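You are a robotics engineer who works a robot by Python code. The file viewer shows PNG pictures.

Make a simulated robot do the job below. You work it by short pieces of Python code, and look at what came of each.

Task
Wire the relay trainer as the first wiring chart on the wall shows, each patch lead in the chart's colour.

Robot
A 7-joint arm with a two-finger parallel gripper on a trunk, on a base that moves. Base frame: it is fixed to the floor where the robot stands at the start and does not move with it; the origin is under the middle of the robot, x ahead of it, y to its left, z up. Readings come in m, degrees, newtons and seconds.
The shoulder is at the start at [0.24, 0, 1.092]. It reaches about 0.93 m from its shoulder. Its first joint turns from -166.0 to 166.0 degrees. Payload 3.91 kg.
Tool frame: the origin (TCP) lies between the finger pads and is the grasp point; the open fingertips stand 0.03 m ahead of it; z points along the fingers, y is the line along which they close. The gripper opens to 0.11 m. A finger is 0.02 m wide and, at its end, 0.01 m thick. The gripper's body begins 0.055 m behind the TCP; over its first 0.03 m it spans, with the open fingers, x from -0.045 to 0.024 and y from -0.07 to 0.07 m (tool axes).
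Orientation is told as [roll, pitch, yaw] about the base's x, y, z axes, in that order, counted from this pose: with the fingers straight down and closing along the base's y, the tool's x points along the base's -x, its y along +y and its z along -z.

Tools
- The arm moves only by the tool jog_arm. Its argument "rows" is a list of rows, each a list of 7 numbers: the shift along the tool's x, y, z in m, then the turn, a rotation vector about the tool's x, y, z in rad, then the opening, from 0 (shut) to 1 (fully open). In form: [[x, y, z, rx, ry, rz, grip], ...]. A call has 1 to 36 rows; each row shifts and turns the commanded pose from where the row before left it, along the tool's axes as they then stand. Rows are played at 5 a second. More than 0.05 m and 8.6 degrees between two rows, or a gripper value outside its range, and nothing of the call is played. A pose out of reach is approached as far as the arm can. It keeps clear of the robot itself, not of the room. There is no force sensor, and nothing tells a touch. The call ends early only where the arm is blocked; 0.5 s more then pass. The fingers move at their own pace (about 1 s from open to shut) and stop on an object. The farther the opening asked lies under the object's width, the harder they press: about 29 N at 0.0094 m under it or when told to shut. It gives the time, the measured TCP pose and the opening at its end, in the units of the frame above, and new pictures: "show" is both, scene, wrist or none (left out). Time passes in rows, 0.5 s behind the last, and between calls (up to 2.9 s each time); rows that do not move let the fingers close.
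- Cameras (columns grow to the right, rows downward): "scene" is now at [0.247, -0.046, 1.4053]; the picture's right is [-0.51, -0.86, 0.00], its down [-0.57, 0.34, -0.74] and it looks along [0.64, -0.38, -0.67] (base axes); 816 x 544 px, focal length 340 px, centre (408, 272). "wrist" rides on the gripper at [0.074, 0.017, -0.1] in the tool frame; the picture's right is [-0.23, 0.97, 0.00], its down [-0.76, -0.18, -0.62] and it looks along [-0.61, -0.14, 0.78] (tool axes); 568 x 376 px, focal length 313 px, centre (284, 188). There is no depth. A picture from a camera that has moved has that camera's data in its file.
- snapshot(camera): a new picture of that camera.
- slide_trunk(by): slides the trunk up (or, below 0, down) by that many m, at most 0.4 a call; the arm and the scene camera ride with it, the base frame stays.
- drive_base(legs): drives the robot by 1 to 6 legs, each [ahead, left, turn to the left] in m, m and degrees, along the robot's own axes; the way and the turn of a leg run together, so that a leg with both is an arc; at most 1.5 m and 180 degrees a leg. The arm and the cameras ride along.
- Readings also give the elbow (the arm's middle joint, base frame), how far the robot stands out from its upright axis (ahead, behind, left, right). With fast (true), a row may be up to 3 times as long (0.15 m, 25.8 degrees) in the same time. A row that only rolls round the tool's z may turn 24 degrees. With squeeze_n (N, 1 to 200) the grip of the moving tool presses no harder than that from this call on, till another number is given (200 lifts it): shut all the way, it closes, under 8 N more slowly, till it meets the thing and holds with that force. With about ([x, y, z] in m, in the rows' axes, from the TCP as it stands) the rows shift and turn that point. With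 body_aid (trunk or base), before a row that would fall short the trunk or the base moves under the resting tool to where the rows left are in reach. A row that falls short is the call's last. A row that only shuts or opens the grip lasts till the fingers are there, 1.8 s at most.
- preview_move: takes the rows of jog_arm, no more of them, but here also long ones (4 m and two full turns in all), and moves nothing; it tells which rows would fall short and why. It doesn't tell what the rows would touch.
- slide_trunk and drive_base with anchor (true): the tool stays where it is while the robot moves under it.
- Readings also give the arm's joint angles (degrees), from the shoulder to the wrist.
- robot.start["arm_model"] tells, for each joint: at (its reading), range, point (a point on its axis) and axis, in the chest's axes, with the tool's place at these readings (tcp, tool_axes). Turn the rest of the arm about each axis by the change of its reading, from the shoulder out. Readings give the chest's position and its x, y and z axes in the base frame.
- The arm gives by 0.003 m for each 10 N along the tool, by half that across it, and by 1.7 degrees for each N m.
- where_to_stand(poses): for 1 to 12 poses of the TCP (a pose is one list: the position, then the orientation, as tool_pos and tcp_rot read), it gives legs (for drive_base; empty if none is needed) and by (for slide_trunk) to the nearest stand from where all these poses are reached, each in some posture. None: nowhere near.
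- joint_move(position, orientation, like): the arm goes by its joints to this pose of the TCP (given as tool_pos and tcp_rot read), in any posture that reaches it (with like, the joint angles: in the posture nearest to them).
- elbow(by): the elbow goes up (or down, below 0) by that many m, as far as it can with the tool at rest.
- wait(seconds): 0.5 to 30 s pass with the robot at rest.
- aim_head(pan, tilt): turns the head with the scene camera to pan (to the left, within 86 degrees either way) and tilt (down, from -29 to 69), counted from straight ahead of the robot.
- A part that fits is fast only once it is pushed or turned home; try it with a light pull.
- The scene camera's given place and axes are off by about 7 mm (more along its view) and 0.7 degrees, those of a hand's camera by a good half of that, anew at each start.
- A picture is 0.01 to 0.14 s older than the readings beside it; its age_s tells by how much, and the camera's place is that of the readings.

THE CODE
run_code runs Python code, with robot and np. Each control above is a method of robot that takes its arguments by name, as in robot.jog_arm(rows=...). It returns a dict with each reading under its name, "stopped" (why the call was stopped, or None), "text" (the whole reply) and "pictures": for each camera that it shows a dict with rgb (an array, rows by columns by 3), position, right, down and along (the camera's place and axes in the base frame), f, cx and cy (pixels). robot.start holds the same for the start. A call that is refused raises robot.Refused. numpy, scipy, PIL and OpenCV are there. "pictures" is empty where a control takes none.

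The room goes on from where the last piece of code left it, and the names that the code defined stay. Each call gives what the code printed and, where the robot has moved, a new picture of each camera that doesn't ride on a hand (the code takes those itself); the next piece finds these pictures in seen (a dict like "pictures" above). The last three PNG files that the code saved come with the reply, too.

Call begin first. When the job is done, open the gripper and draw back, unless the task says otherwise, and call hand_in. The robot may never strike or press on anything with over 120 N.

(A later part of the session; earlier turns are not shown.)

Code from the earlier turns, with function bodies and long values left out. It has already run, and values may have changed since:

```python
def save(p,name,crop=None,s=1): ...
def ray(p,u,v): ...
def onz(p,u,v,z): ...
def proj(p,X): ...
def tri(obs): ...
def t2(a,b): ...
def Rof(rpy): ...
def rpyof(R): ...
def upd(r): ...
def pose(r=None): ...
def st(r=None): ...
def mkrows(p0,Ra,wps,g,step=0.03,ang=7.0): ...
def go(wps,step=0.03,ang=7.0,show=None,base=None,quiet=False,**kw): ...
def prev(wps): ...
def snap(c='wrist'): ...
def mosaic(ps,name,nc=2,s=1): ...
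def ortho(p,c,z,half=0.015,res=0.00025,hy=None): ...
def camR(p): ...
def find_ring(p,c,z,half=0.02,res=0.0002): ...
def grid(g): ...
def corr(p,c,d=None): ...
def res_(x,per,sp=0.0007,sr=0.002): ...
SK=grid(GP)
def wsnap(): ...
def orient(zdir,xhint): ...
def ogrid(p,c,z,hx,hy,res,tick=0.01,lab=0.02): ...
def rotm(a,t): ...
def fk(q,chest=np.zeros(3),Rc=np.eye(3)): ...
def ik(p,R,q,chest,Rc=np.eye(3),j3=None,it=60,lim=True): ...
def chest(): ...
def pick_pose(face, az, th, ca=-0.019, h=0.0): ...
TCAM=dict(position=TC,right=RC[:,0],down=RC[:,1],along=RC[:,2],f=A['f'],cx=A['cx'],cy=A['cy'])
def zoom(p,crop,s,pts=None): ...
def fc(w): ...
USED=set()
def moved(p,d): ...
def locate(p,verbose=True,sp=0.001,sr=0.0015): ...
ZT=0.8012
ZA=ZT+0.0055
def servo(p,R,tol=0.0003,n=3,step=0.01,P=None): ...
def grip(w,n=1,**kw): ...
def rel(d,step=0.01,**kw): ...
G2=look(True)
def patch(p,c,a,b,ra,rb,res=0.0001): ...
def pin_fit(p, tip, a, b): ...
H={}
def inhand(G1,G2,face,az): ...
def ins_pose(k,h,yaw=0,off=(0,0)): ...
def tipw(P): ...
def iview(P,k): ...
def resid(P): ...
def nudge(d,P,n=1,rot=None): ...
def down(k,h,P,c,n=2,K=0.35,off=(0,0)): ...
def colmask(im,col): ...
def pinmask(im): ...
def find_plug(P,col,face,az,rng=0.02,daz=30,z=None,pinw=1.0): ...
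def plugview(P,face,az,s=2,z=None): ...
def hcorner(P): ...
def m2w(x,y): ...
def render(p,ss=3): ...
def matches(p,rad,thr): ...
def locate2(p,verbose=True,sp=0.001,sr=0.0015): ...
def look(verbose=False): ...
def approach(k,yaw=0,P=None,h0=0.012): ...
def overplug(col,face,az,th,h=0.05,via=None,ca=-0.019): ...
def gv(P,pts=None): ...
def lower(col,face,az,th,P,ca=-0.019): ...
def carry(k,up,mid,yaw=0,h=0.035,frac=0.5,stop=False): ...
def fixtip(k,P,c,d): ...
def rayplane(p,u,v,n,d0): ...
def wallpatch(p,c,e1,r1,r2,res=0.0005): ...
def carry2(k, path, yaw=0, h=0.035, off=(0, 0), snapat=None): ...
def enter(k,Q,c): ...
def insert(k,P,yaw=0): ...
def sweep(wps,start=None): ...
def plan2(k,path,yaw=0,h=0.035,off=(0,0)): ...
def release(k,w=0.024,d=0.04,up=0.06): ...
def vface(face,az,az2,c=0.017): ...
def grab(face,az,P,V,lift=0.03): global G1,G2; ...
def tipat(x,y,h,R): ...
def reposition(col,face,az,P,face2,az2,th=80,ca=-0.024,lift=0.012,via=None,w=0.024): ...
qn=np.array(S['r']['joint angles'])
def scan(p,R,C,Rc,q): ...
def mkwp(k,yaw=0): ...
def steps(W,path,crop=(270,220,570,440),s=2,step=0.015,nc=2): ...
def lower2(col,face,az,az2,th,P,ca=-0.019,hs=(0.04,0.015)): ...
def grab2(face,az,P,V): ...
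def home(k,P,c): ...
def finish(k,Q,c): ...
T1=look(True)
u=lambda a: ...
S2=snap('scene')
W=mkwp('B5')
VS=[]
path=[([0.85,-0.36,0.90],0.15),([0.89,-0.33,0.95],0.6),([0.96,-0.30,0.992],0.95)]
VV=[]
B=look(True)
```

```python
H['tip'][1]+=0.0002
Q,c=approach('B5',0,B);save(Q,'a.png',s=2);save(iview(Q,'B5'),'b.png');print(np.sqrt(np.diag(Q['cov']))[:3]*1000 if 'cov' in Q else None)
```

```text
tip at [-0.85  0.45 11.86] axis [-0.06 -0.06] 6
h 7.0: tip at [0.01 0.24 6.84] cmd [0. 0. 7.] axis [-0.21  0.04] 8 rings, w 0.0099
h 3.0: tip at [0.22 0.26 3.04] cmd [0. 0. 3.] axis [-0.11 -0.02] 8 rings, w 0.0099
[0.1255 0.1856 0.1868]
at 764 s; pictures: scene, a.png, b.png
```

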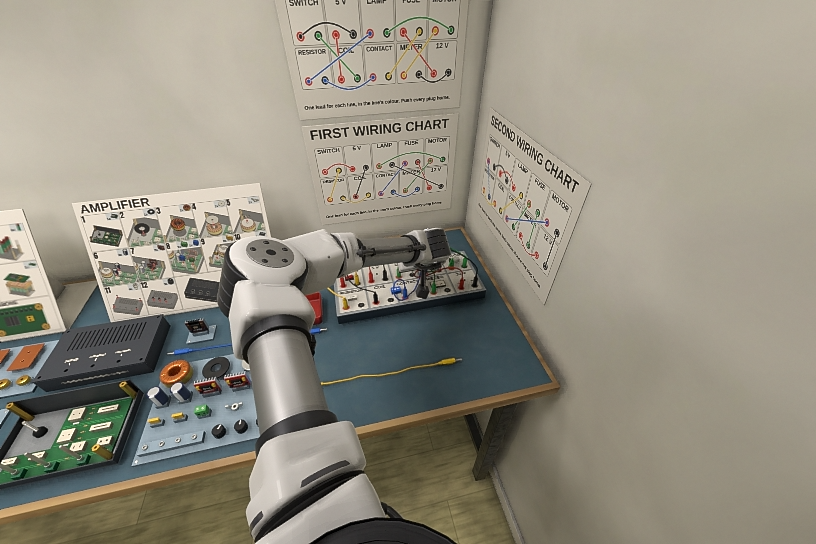

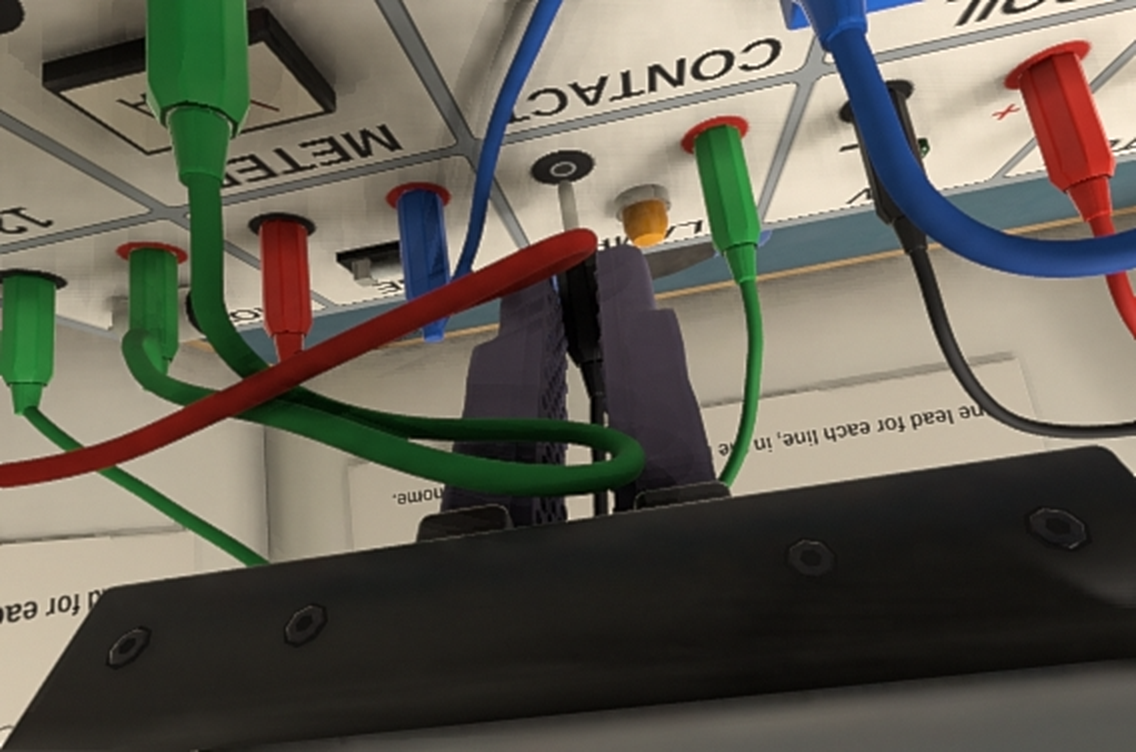

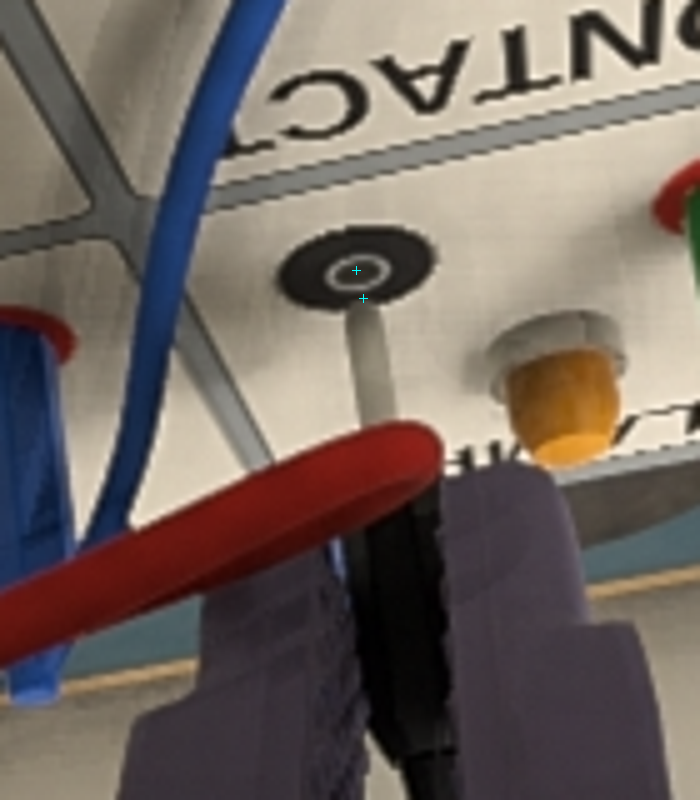

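```python
Q,c,ok=finish('B5',Q,c);save(Q,'a.png',s=2)
```

```text
h -4.0: tip at [ 0.24  0.5  -4.49] cmd [ 0.  0. -4.] axis [ 0.05 -0.09] 7 rings, w 0.0099
h -11.0: tip at [  0.28   0.47 -10.19] cmd [  0.   0. -11.] axis [ 0.03 -0.07] 7 rings, w 0.0099
h -17.0: tip at [  0.3    0.44 -12.89] cmd [  0.   0. -17.] axis [0.42 0.02] 7 rings, w 0.0099
h -21.5: tip at [  0.35   0.43 -17.5 ] cmd [  0.    0.  -21.5] axis [0.44 0.02] 5 rings, w 0.0099
h -23.8: tip at [  0.41   0.41 -17.8 ] cmd [  0.    0.  -23.8] axis [0.54 0.03] 5 rings, w 0.0099
h -25.8: tip at [  0.42   0.42 -17.83] cmd [  0.    0.  -25.8] axis [0.6  0.04] 5 rings, w 0.0099
h -18.6: tip at [  0.31   0.43 -17.81] cmd [  0.     0.   -18.63] axis [0.32 0.09] 5 rings, w 0.0099
home
at 770 s; pictures: scene, b.png, c.png, a.png
```

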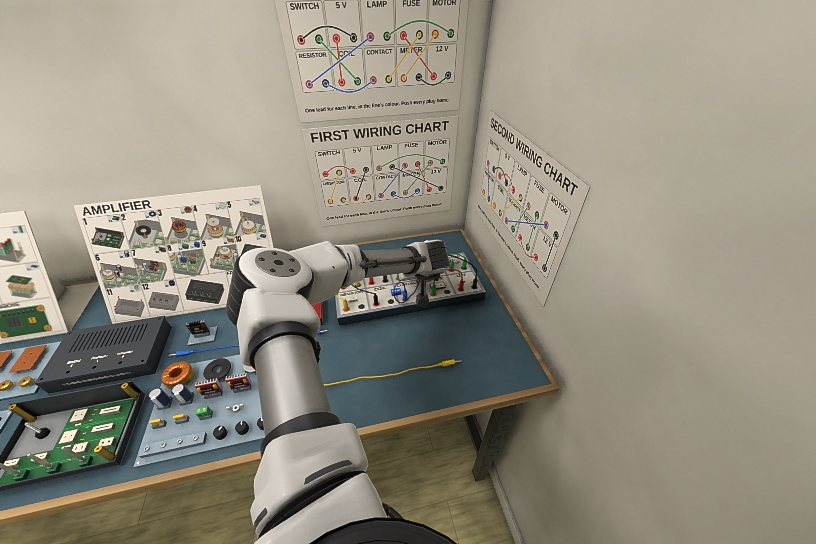

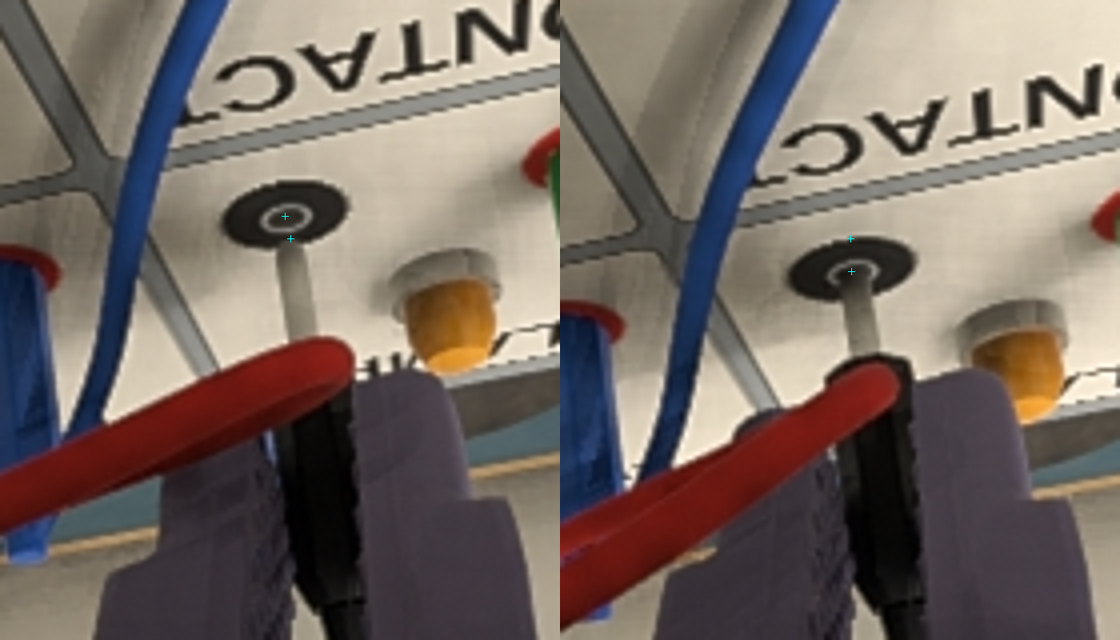

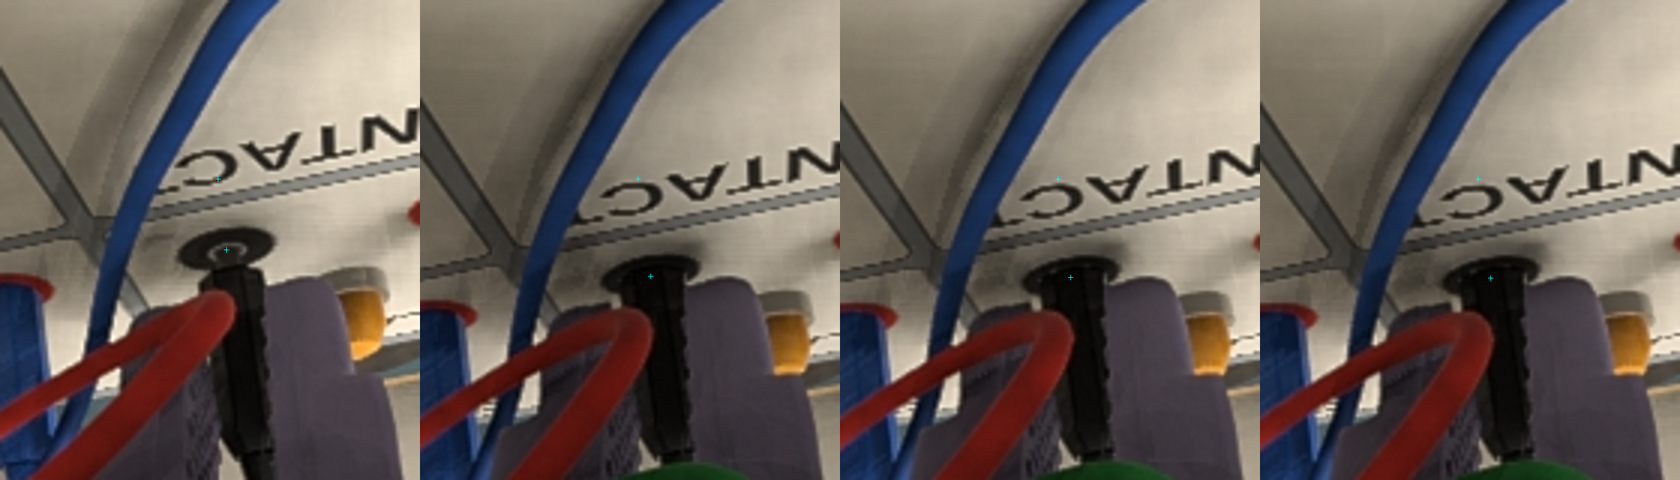

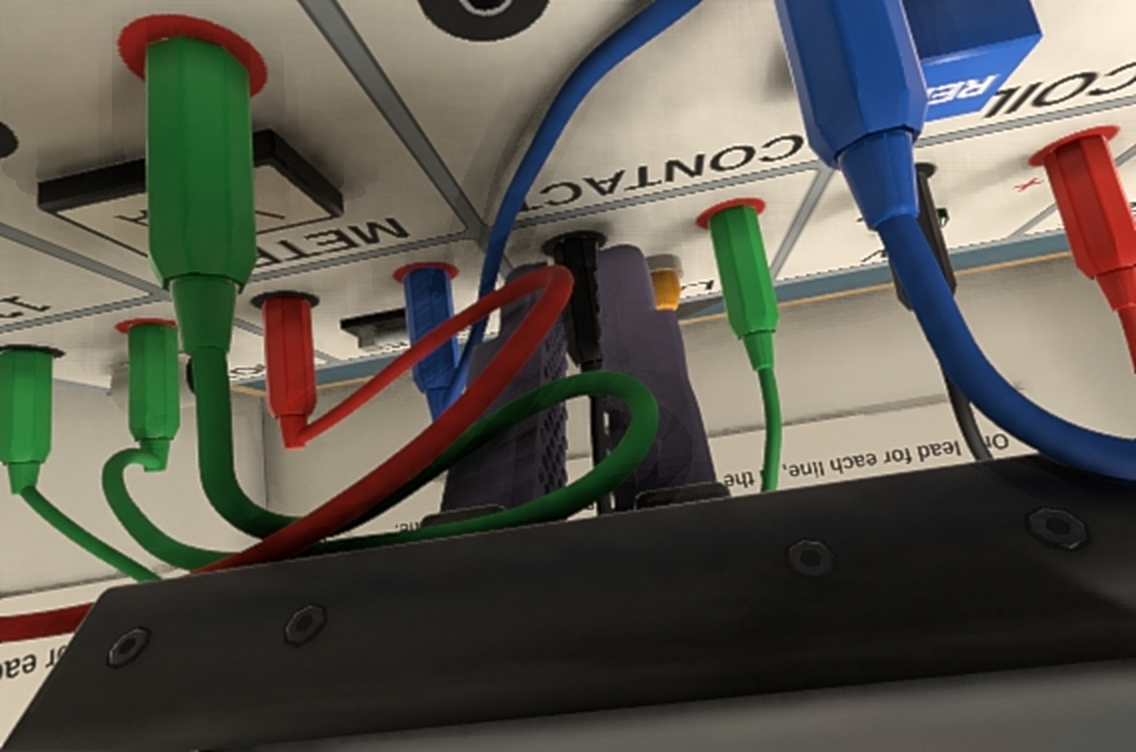

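```python
USED.add('B5');grip(0.021,2);p,R=pose();z=R[:,2];VV=[];VS=[]
for d in (-z*0.03,-z*0.03):
    rel(d,quiet=True);VV.append(wsnap());VS.append(zoom(snap('scene'),(360,190,560,370),4))
mosaic(VV,'a.png',s=1.4);mosaic(VS,'b.png')
```

```text
at 772 s; pictures: scene, a.png, b.png
```

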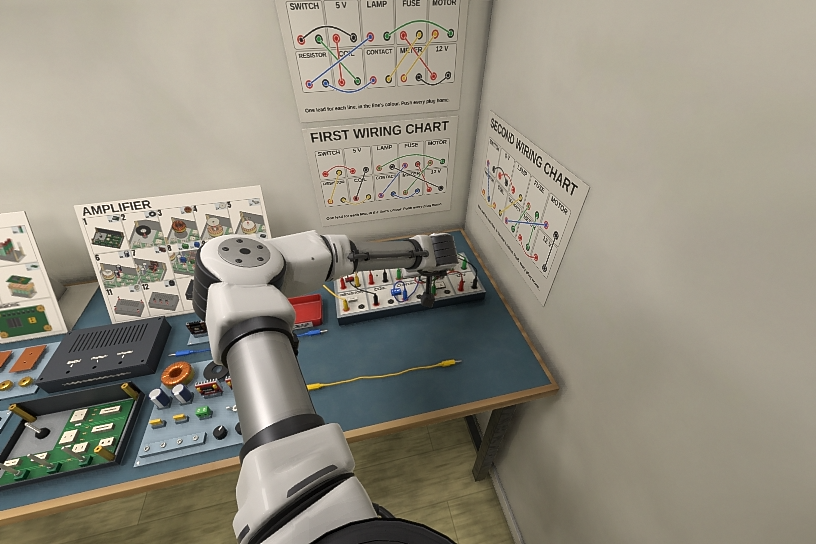

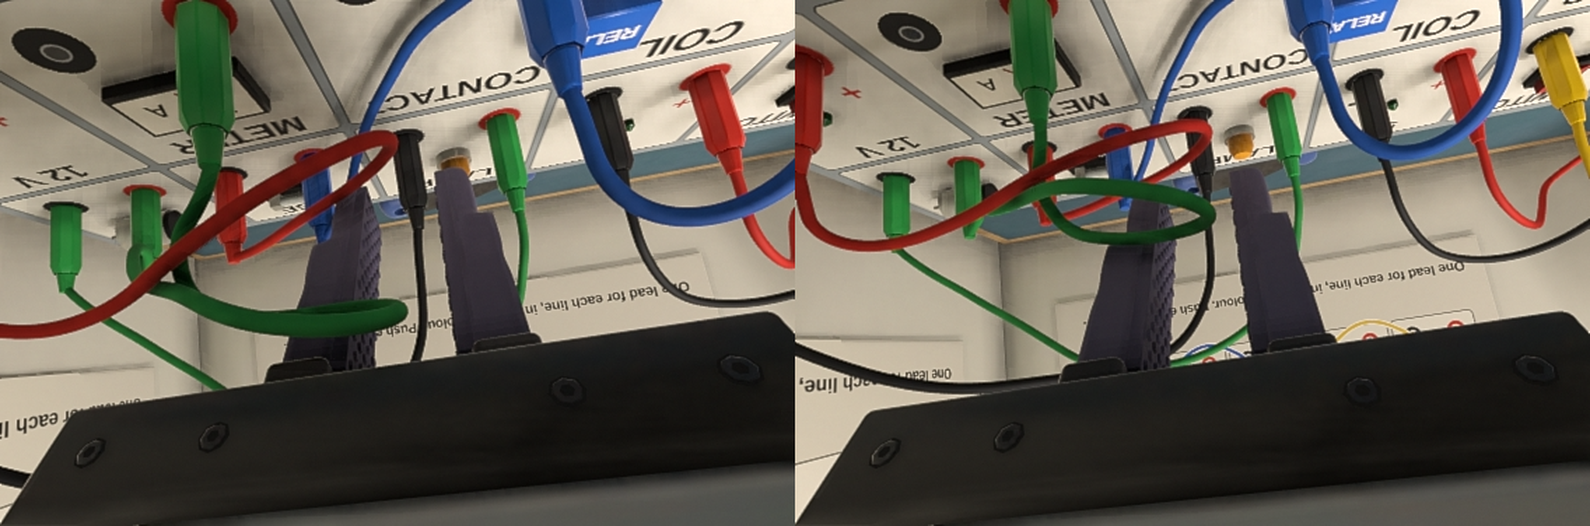

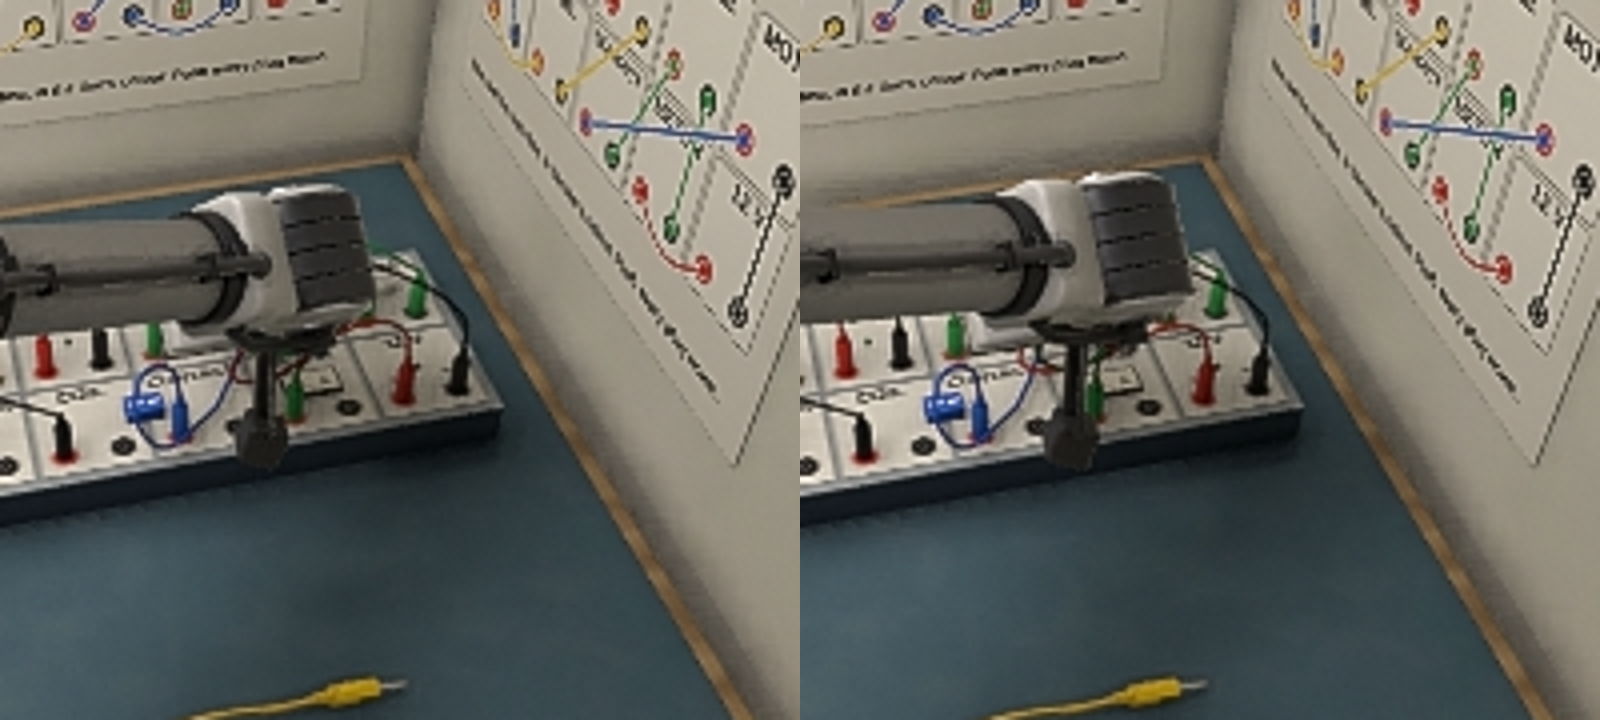

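```python
rel(-z*0.06,step=0.012,quiet=True);A_=wsnap();rel([-0.01,0,0.03],quiet=True)
w1=([0.93,-0.22,1.04],Rof([0,0,10]));sweep([w1]);go([w1]);T1=look(True);save(T1,'c.png',s=2.5);save(A_,'a.png',s=2)
save(zoom(snap('scene'),(290,200,540,400),5),'b.png')
```

```text
max x 1.0 min y -0.352 min z 0.997 max y by poster None
t 776.8 pos [0.9303, -0.2186, 1.0392] rot [-0.2, 0.1, 9.6] w 0.0209 q [-29.1, 104.3, 93.0, 85.1, -104.7, -88.3, -65.0] elb [0.7001, 0.0564, 1.246]
16 of 16 features; corr [-0.59  0.58 -0.71 -1.11  0.7  -1.12] sd [0.31 0.35 0.2 ]
at 777 s; pictures: scene, c.png, a.png, b.png
```

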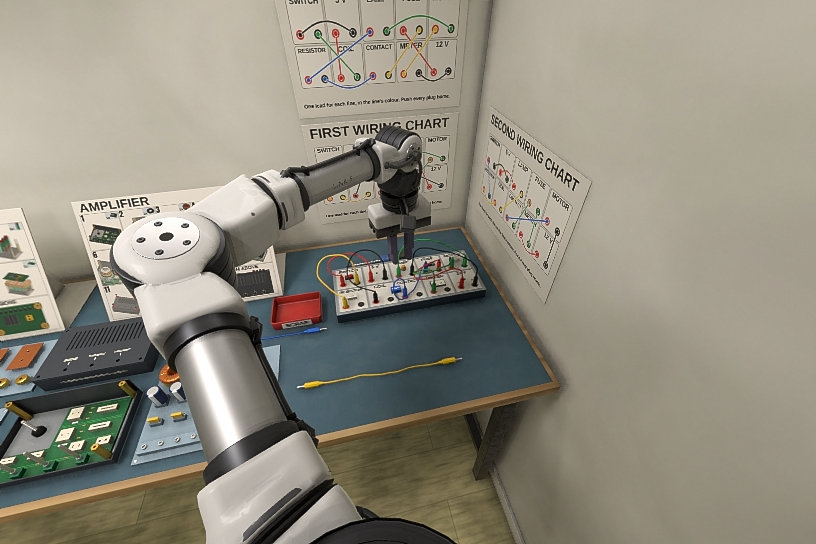

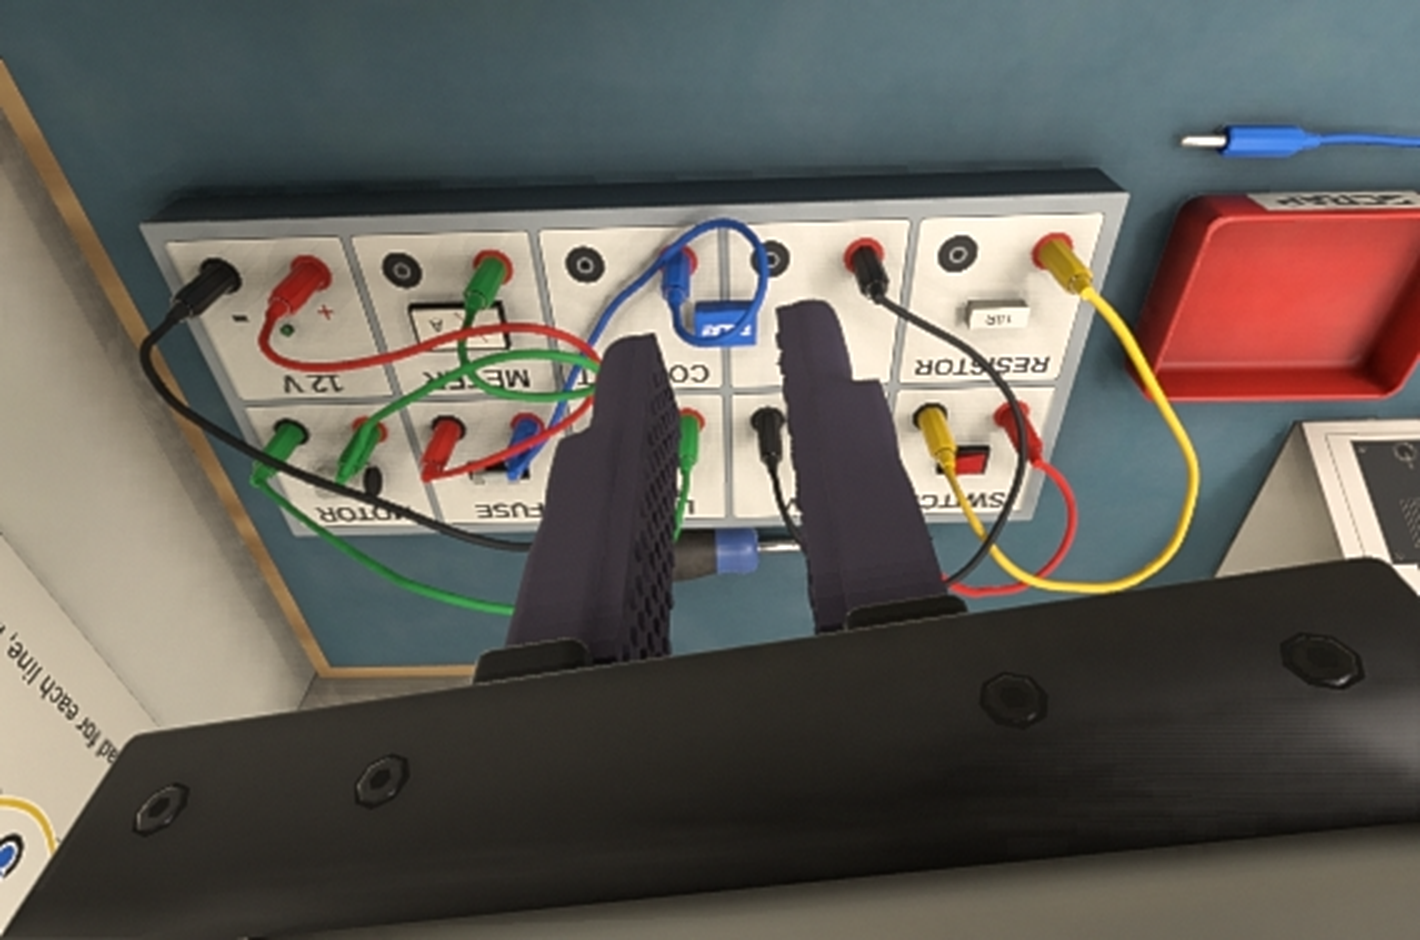

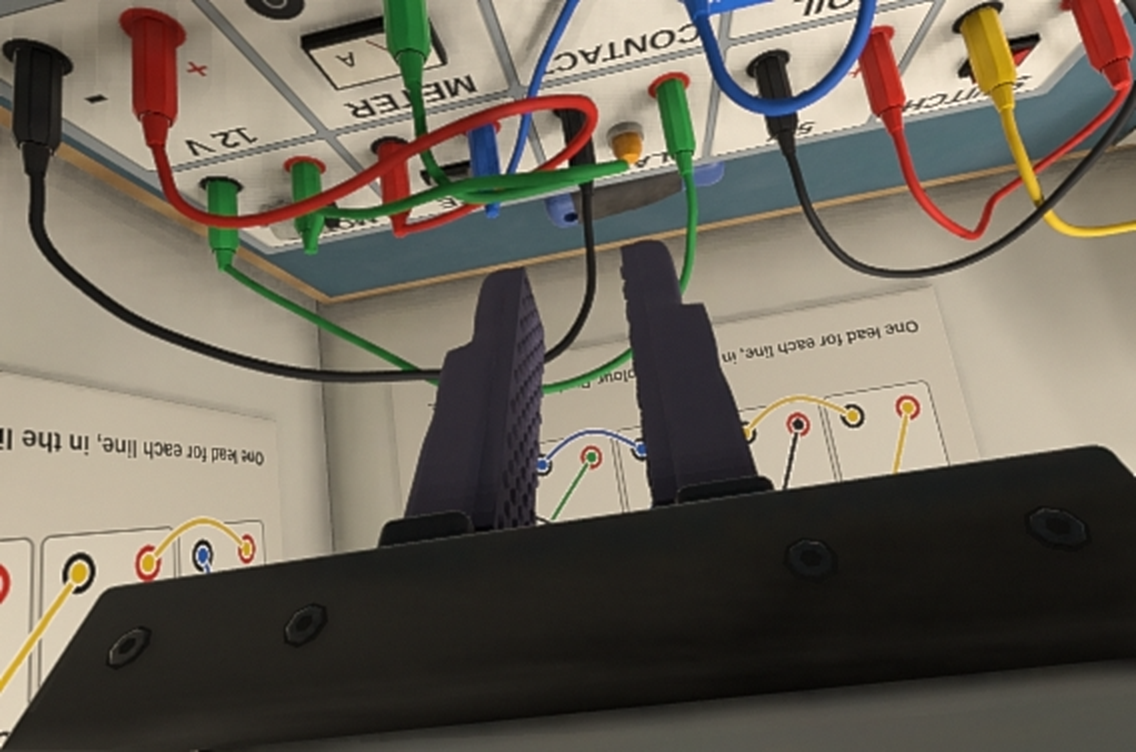

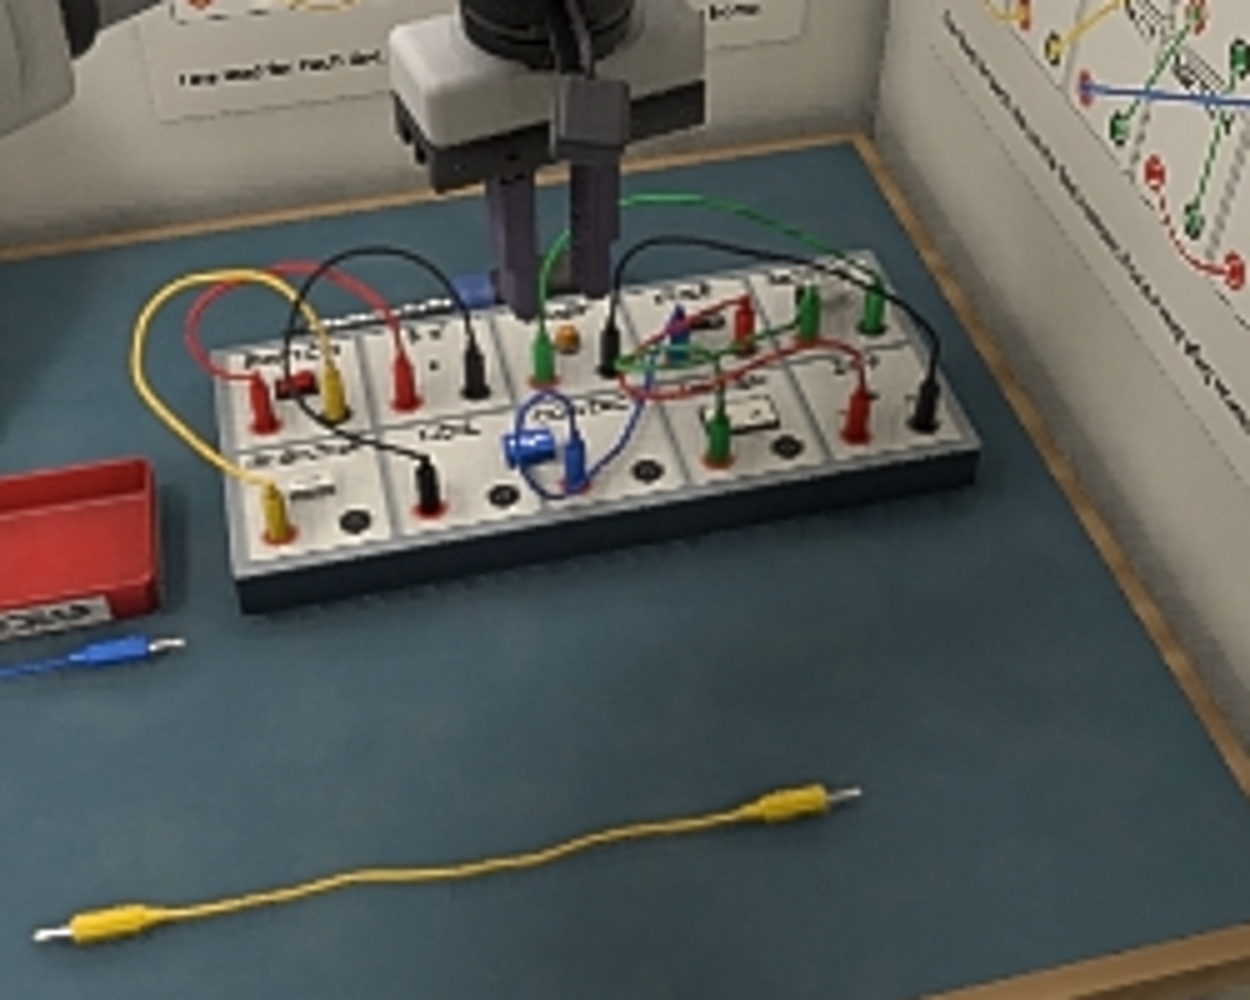

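```python
Ta=T1
w2=([0.93,-0.10,1.0],Rof([0,15,0]));sweep([w2]);go([w2]);Tb=look(True);save(Tb,'a.png',s=2.5)
w3=([0.92,0.08,1.0],Rof([0,15,0]));sweep([w3]);prev([w3]);go([w3]);Tc=look(True);save(Tc,'b.png',s=2.5)
```

```text
max x 1.053 min y -0.294 min z 1.041 max y by poster None
t 778.2 pos [0.9325, -0.0989, 0.9987] rot [0.0, 14.9, 0.1] w 0.0209 q [-36.2, 98.0, 94.8, 76.2, -108.5, -98.7, -40.2] elb [0.6845, 0.1036, 1.2101]
10 of 11 features; corr [-1.04  1.2   0.01  0.09 -0.91 -0.37] sd [0.4  0.32 0.37]
max x 1.055 min y -0.171 min z 1.04 max y by poster None
every row is in reach
t 779.8 pos [0.9195, 0.0781, 1.0017] rot [-0.1, 14.9, 0.0] w 0.0209 q [-51.7, 99.5, 95.9, 73.7, -106.5, -100.9, -21.8] elb [0.6209, 0.1789, 1.2136]
5 of 6 features; corr [-1.14  0.01 -0.31  0.83  0.42  0.17] sd [0.54 0.59 0.64]
at 780 s; pictures: scene, a.png, b.png
```

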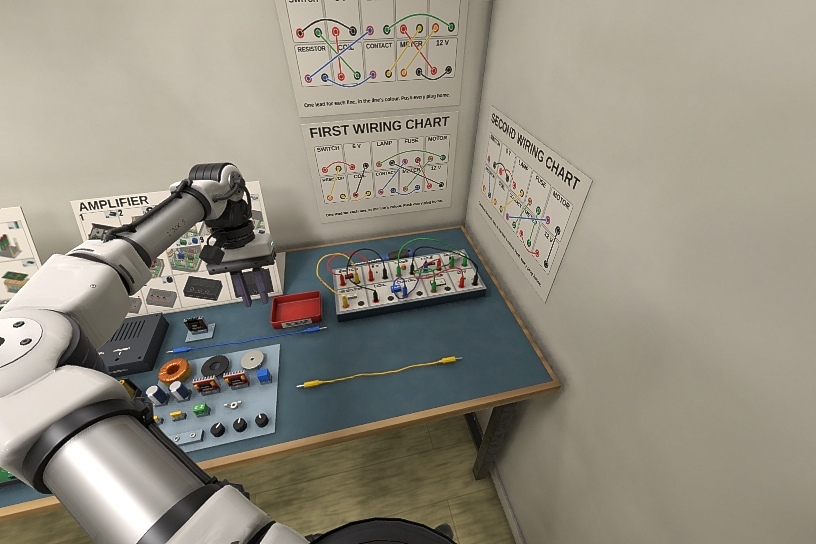

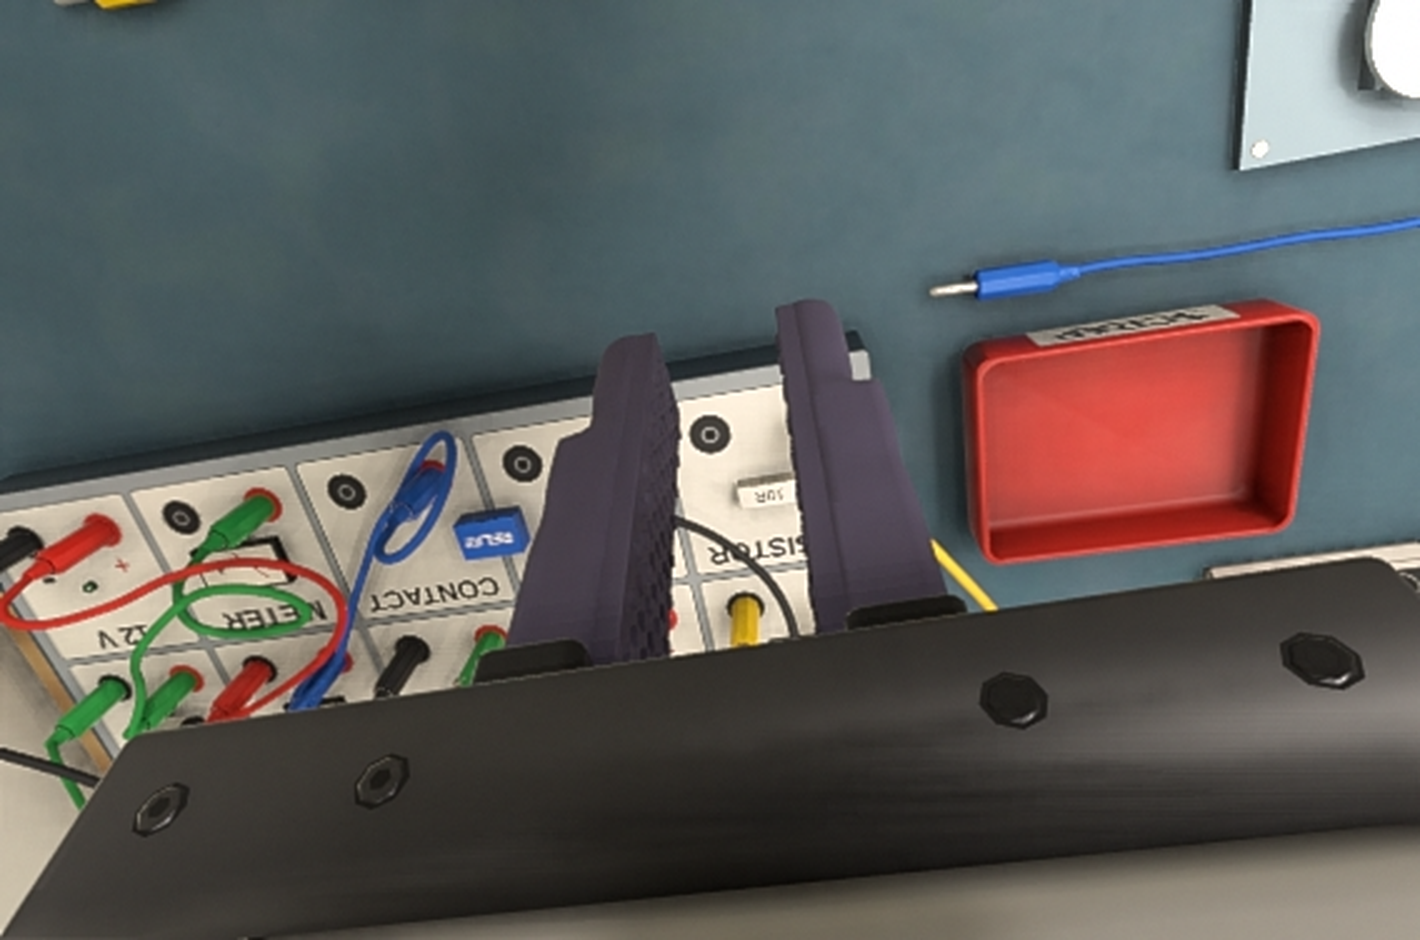

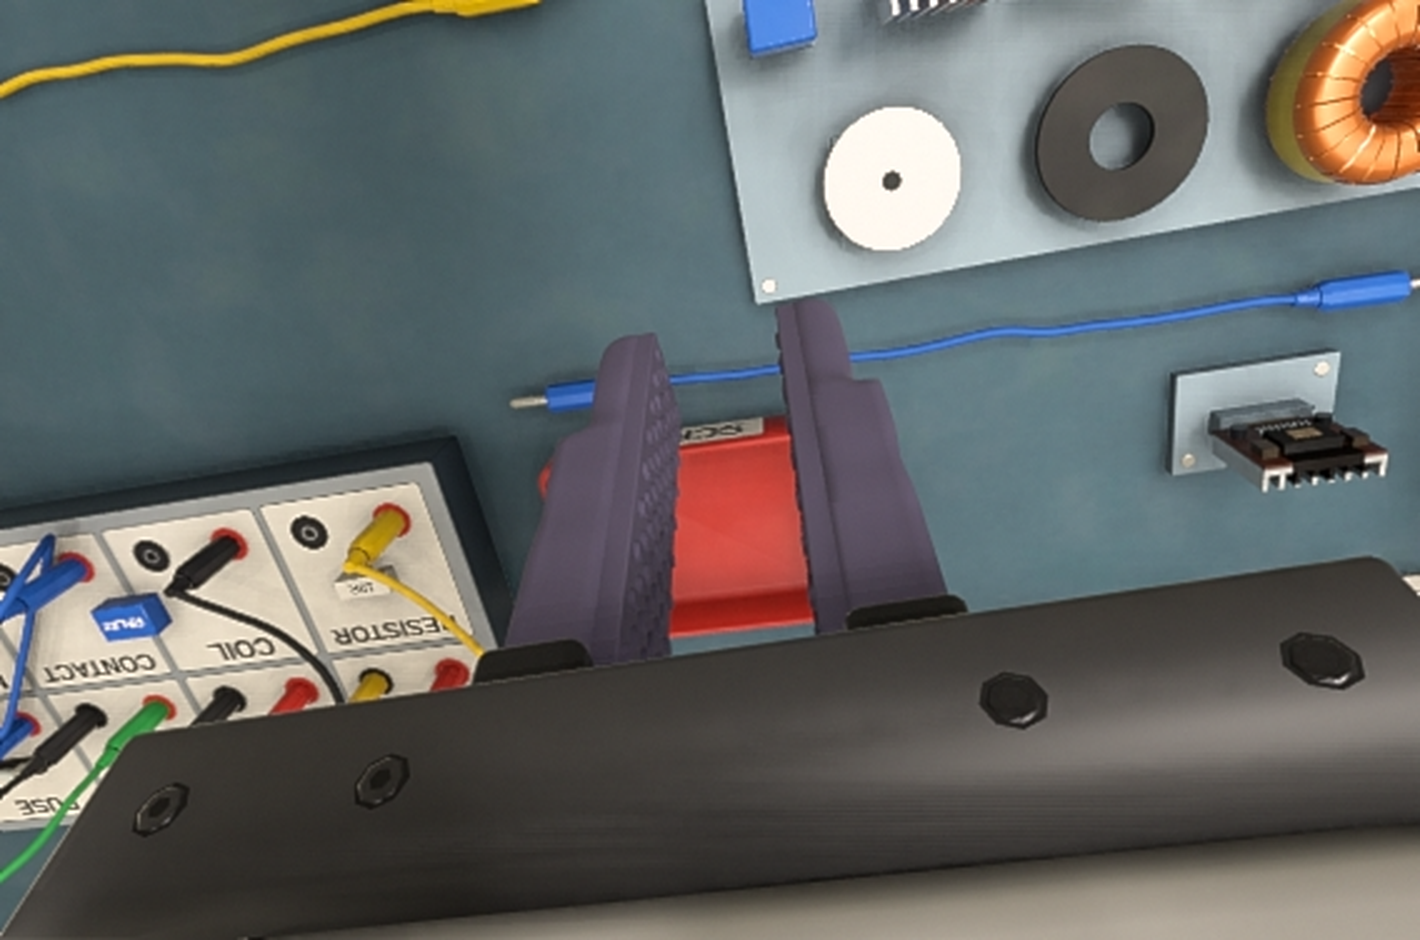

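```python
k_=1/2.5
def T(*obs):
    X,e=tri([(p_,u_*k_-0.3,v_*k_-0.3) for p_,u_,v_ in obs]);return X.round(4).tolist(),e
print('label top +y',T((Tb,1240,318),(Tc,763,436)))
print('label top -y',T((Tb,1037,346),(Ta,1262,209)))
print('label low +y',T((Tb,1228,307),(Tc,762,420)))
print('plate corner',T((Tb,1241,169),(Tc,758,303)))
print('blue pin tip',T((Ta,1182,141),(Tb,930,292),(Tc,510,404)))
print('loop front',T((Ta,725,221),(Tb,443,433),(Tc,50,538)))
print('loop top',T((Ta,715,340),(Tb,392,560)))
for z_ in (0.86,0.87,0.88,0.89,0.90):
    X=onz(Ta,767*k_,272*k_,z_);print(X.round(4),(proj(Tb,X)*2.5).round())
print('tray base front',onz(Tb,1000*k_,335*k_,ZT),onz(Tb,1265*k_,300*k_,ZT))
print('cable',[onz(Tc,u_*k_,v_*k_,ZT+0.002).round(3).tolist() for u_,v_ in [(700,378),(860,357),(1000,333),(1150,320),(1300,298),(1408,286)]])
print('small plate',[onz(Tc,u_*k_,v_*k_,ZT+0.002).round(3).tolist() for u_,v_ in [(1172,374),(1340,352)]])
print('big plate',[onz(Tc,u_*k_,v_*k_,ZT+0.002).round(3).tolist() for u_,v_ in [(1415,188),(708,0)]])
print(find_plug(Tb,'blue',np.array([0.958,-0.015]),-90))
print(SK['F3'],SK['F1'],SK['F5'],SK['F7'])
```

```text
label top +y ([0.9859, 0.0727, 0.8238], [[0.1, 0.5], [-0.1, -0.5]])
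label top -y ([0.9828, 0.0027, 0.8204], [[-0.0, 0.0], [0.0, -0.0]])
label low +y ([0.9832, 0.073, 0.8148], [[-0.1, -0.3], [0.1, 0.2]])
plate corner ([0.9367, 0.0801, 0.8057], [[0.0, 0.4], [-0.1, -0.3]])
blue pin tip ([0.9577, -0.0317, 0.8077], [[-0.2, 0.0], [0.3, 0.0], [-0.1, -0.1]])
loop front ([0.9623, -0.2176, 0.8557], [[0.2, 0.3], [-0.3, 0.4], [0.1, -0.6]])
loop top ([0.9841, -0.2227, 0.9065], [[-0.0, 0.8], [-0.0, -0.9]])
[ 0.9814 -0.2024  0.86  ] [494. 477.]
[ 0.9768 -0.2028  0.87  ] [479. 478.]
[ 0.9722 -0.2033  0.88  ] [464. 479.]
[ 0.9676 -0.2038  0.89  ] [447. 479.]
[ 0.963  -0.2043  0.9   ] [429. 480.]
tray base front [ 0.9823 -0.0053  0.8012] [0.9882 0.0938 0.8012]
cable [[0.964, 0.05, 0.803], [0.968, 0.117, 0.803], [0.969, 0.173, 0.803], [0.975, 0.23, 0.803], [0.978, 0.285, 0.803], [0.981, 0.323, 0.803]]
small plate [[1.0, 0.239, 0.803], [1.003, 0.301, 0.803]]
big plate [[0.945, 0.321, 0.803], [0.831, 0.083, 0.803]]
plug blue score 1.23 [ 0.9587 -0.0146] -93.0
(array([ 0.9587, -0.0146]), -93.0, 1.2269115950078764)
[ 0.9865 -0.2003  0.836 ] [ 0.9884 -0.1242  0.836 ] [ 0.9847 -0.2764  0.836 ] [ 0.9828 -0.3525  0.836 ]
at 780 s; pictures: none, as the robot has not moved
```

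```python
for u_,v_ in [(780,308),(830,310),(848,380),(876,381),(890,440),(905,490),(942,595),(812,600)]:
    o,d=ray(TCAM,u_/2.5,v_/2.5);t=(0.0095-o[0])/d[0];print((o+t*d).round(4))
save(zoom(Tb,(355,85,455,165),10),'a.png')
for u_,v_ in [(963,352),(975,343),(1000,337),(1027,333)]:print('base',onz(Tb,u_/2.5,v_/2.5,ZT).round(4))
for u_,v_ in [(972,372),(980,358),(1000,351),(1035,346)]:print('rim',onz(Tb,u_/2.5,v_/2.5,0.822).round(4))
```

```text
[0.0095 0.0129 0.0271]
[0.0095 0.0213 0.0227]
[0.0095 0.0214 0.0002]
[ 0.0095  0.0253 -0.0015]
[ 0.0095  0.0248 -0.0159]
[ 0.0095  0.0248 -0.0263]
[ 0.0095  0.0253 -0.0436]
[ 0.0095  0.0116 -0.0416]
base [ 0.9864 -0.0202  0.8012]
base [ 0.9836 -0.0152  0.8012]
base [ 0.9831 -0.0054  0.8012]
base [0.9835 0.0051 0.8012]
rim [ 0.9882 -0.0218  0.822 ]
rim [ 0.9832 -0.0184  0.822 ]
rim [ 0.9819 -0.011   0.822 ]
rim [0.9825 0.0018 0.822 ]
at 780 s; pictures: a.png
```

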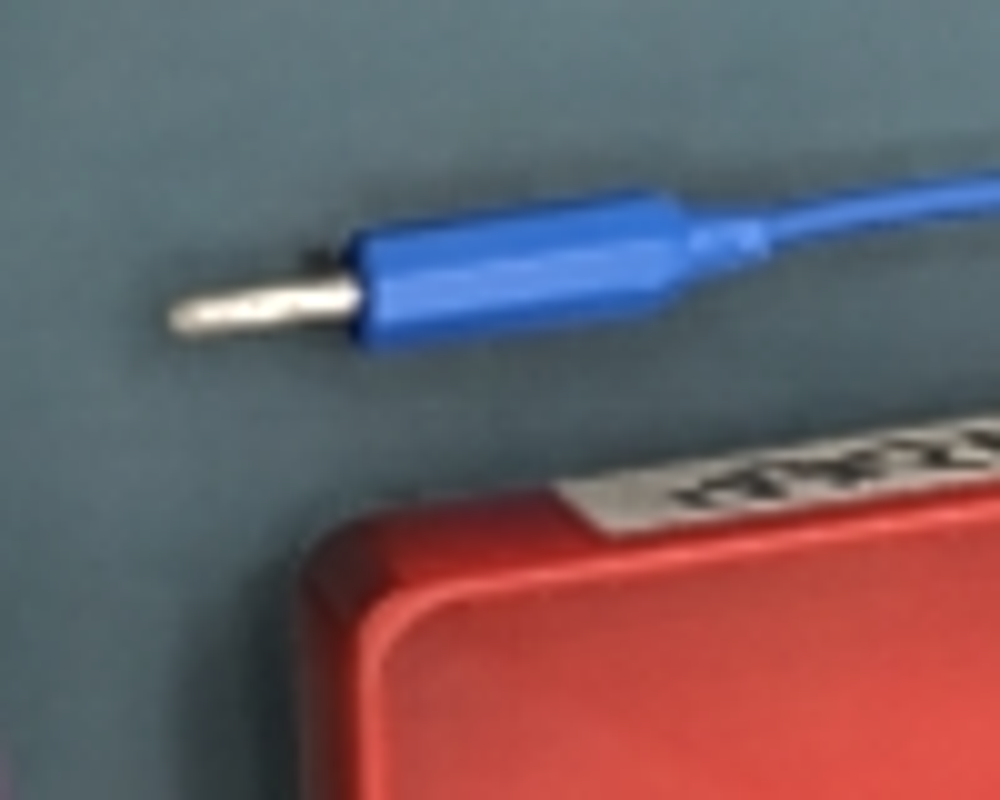

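```python
S1=snap('scene');f_=onz(S1,455,359.4,ZA);print(f_)
th=42;face=np.array([0.803,-0.29]);az=-91
via=[([0.88,-0.10,1.0],Rof([0,15,30])),([0.83,-0.22,0.96],Rof([0,35,72]))]
wps=via+[pick_pose(face,az,th,h=0.05),pick_pose(face,az,th,h=0.0)];sweep(wps);prev(wps)
C,Rc=chest();print([(x[0],float(x[1]),float(x[2]),x[3][5]) for x in scan(*wps[-1],C,Rc,qn) if x[1]>1.03])
grip(0.024,2)
A,face,az=overplug('yellow',face,az,th,h=0.05,via=via)
```

```text
[ 0.7897 -0.3198  0.8067]
max x 1.042 min y -0.254 min z 0.831 max y by poster None
every row is in reach
[(110, 1.063, 37.0, -39), (115, 1.104, 32.0, -31), (120, 1.142, 27.0, -25), (125, 1.176, 17.2, -21)]
t 782.5 pos [0.8773, -0.1012, 0.9993] rot [0.0, 14.9, 29.9] w 0.0237 q [-46.8, 100.4, 93.9, 92.4, -114.6, -89.9, -74.2] elb [0.6428, 0.1544, 1.2163]
t 784.4 pos [0.8308, -0.2192, 0.9623] rot [0.0, 35.1, 71.9] w 0.0237 q [-49.2, 91.2, 95.7, 104.9, -120.1, -64.4, -119.1] elb [0.638, 0.1692, 1.1624]
t 785.7 pos [0.8042, -0.2566, 0.8769] rot [-0.1, 47.9, 89.3] w 0.0237 q [-54.4, 80.6, 106.3, 113.2, -108.6, -40.1, -132.4] elb [0.6088, 0.187, 1.0905]
2 of 2 features; corr [-0.88 -0.79 -0.02 -0.43  0.3  -0.41] sd [0.46 0.36 0.44]
rings ['F5', 'F7'] corr mm/mrad [-0.85 -0.84 -0.08 -0.63  0.34 -0.27] max res px 0.02
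plug yellow score 1.02 [ 0.7932 -0.3069] -96.0
at 786 s; pictures: scene, a.png
```

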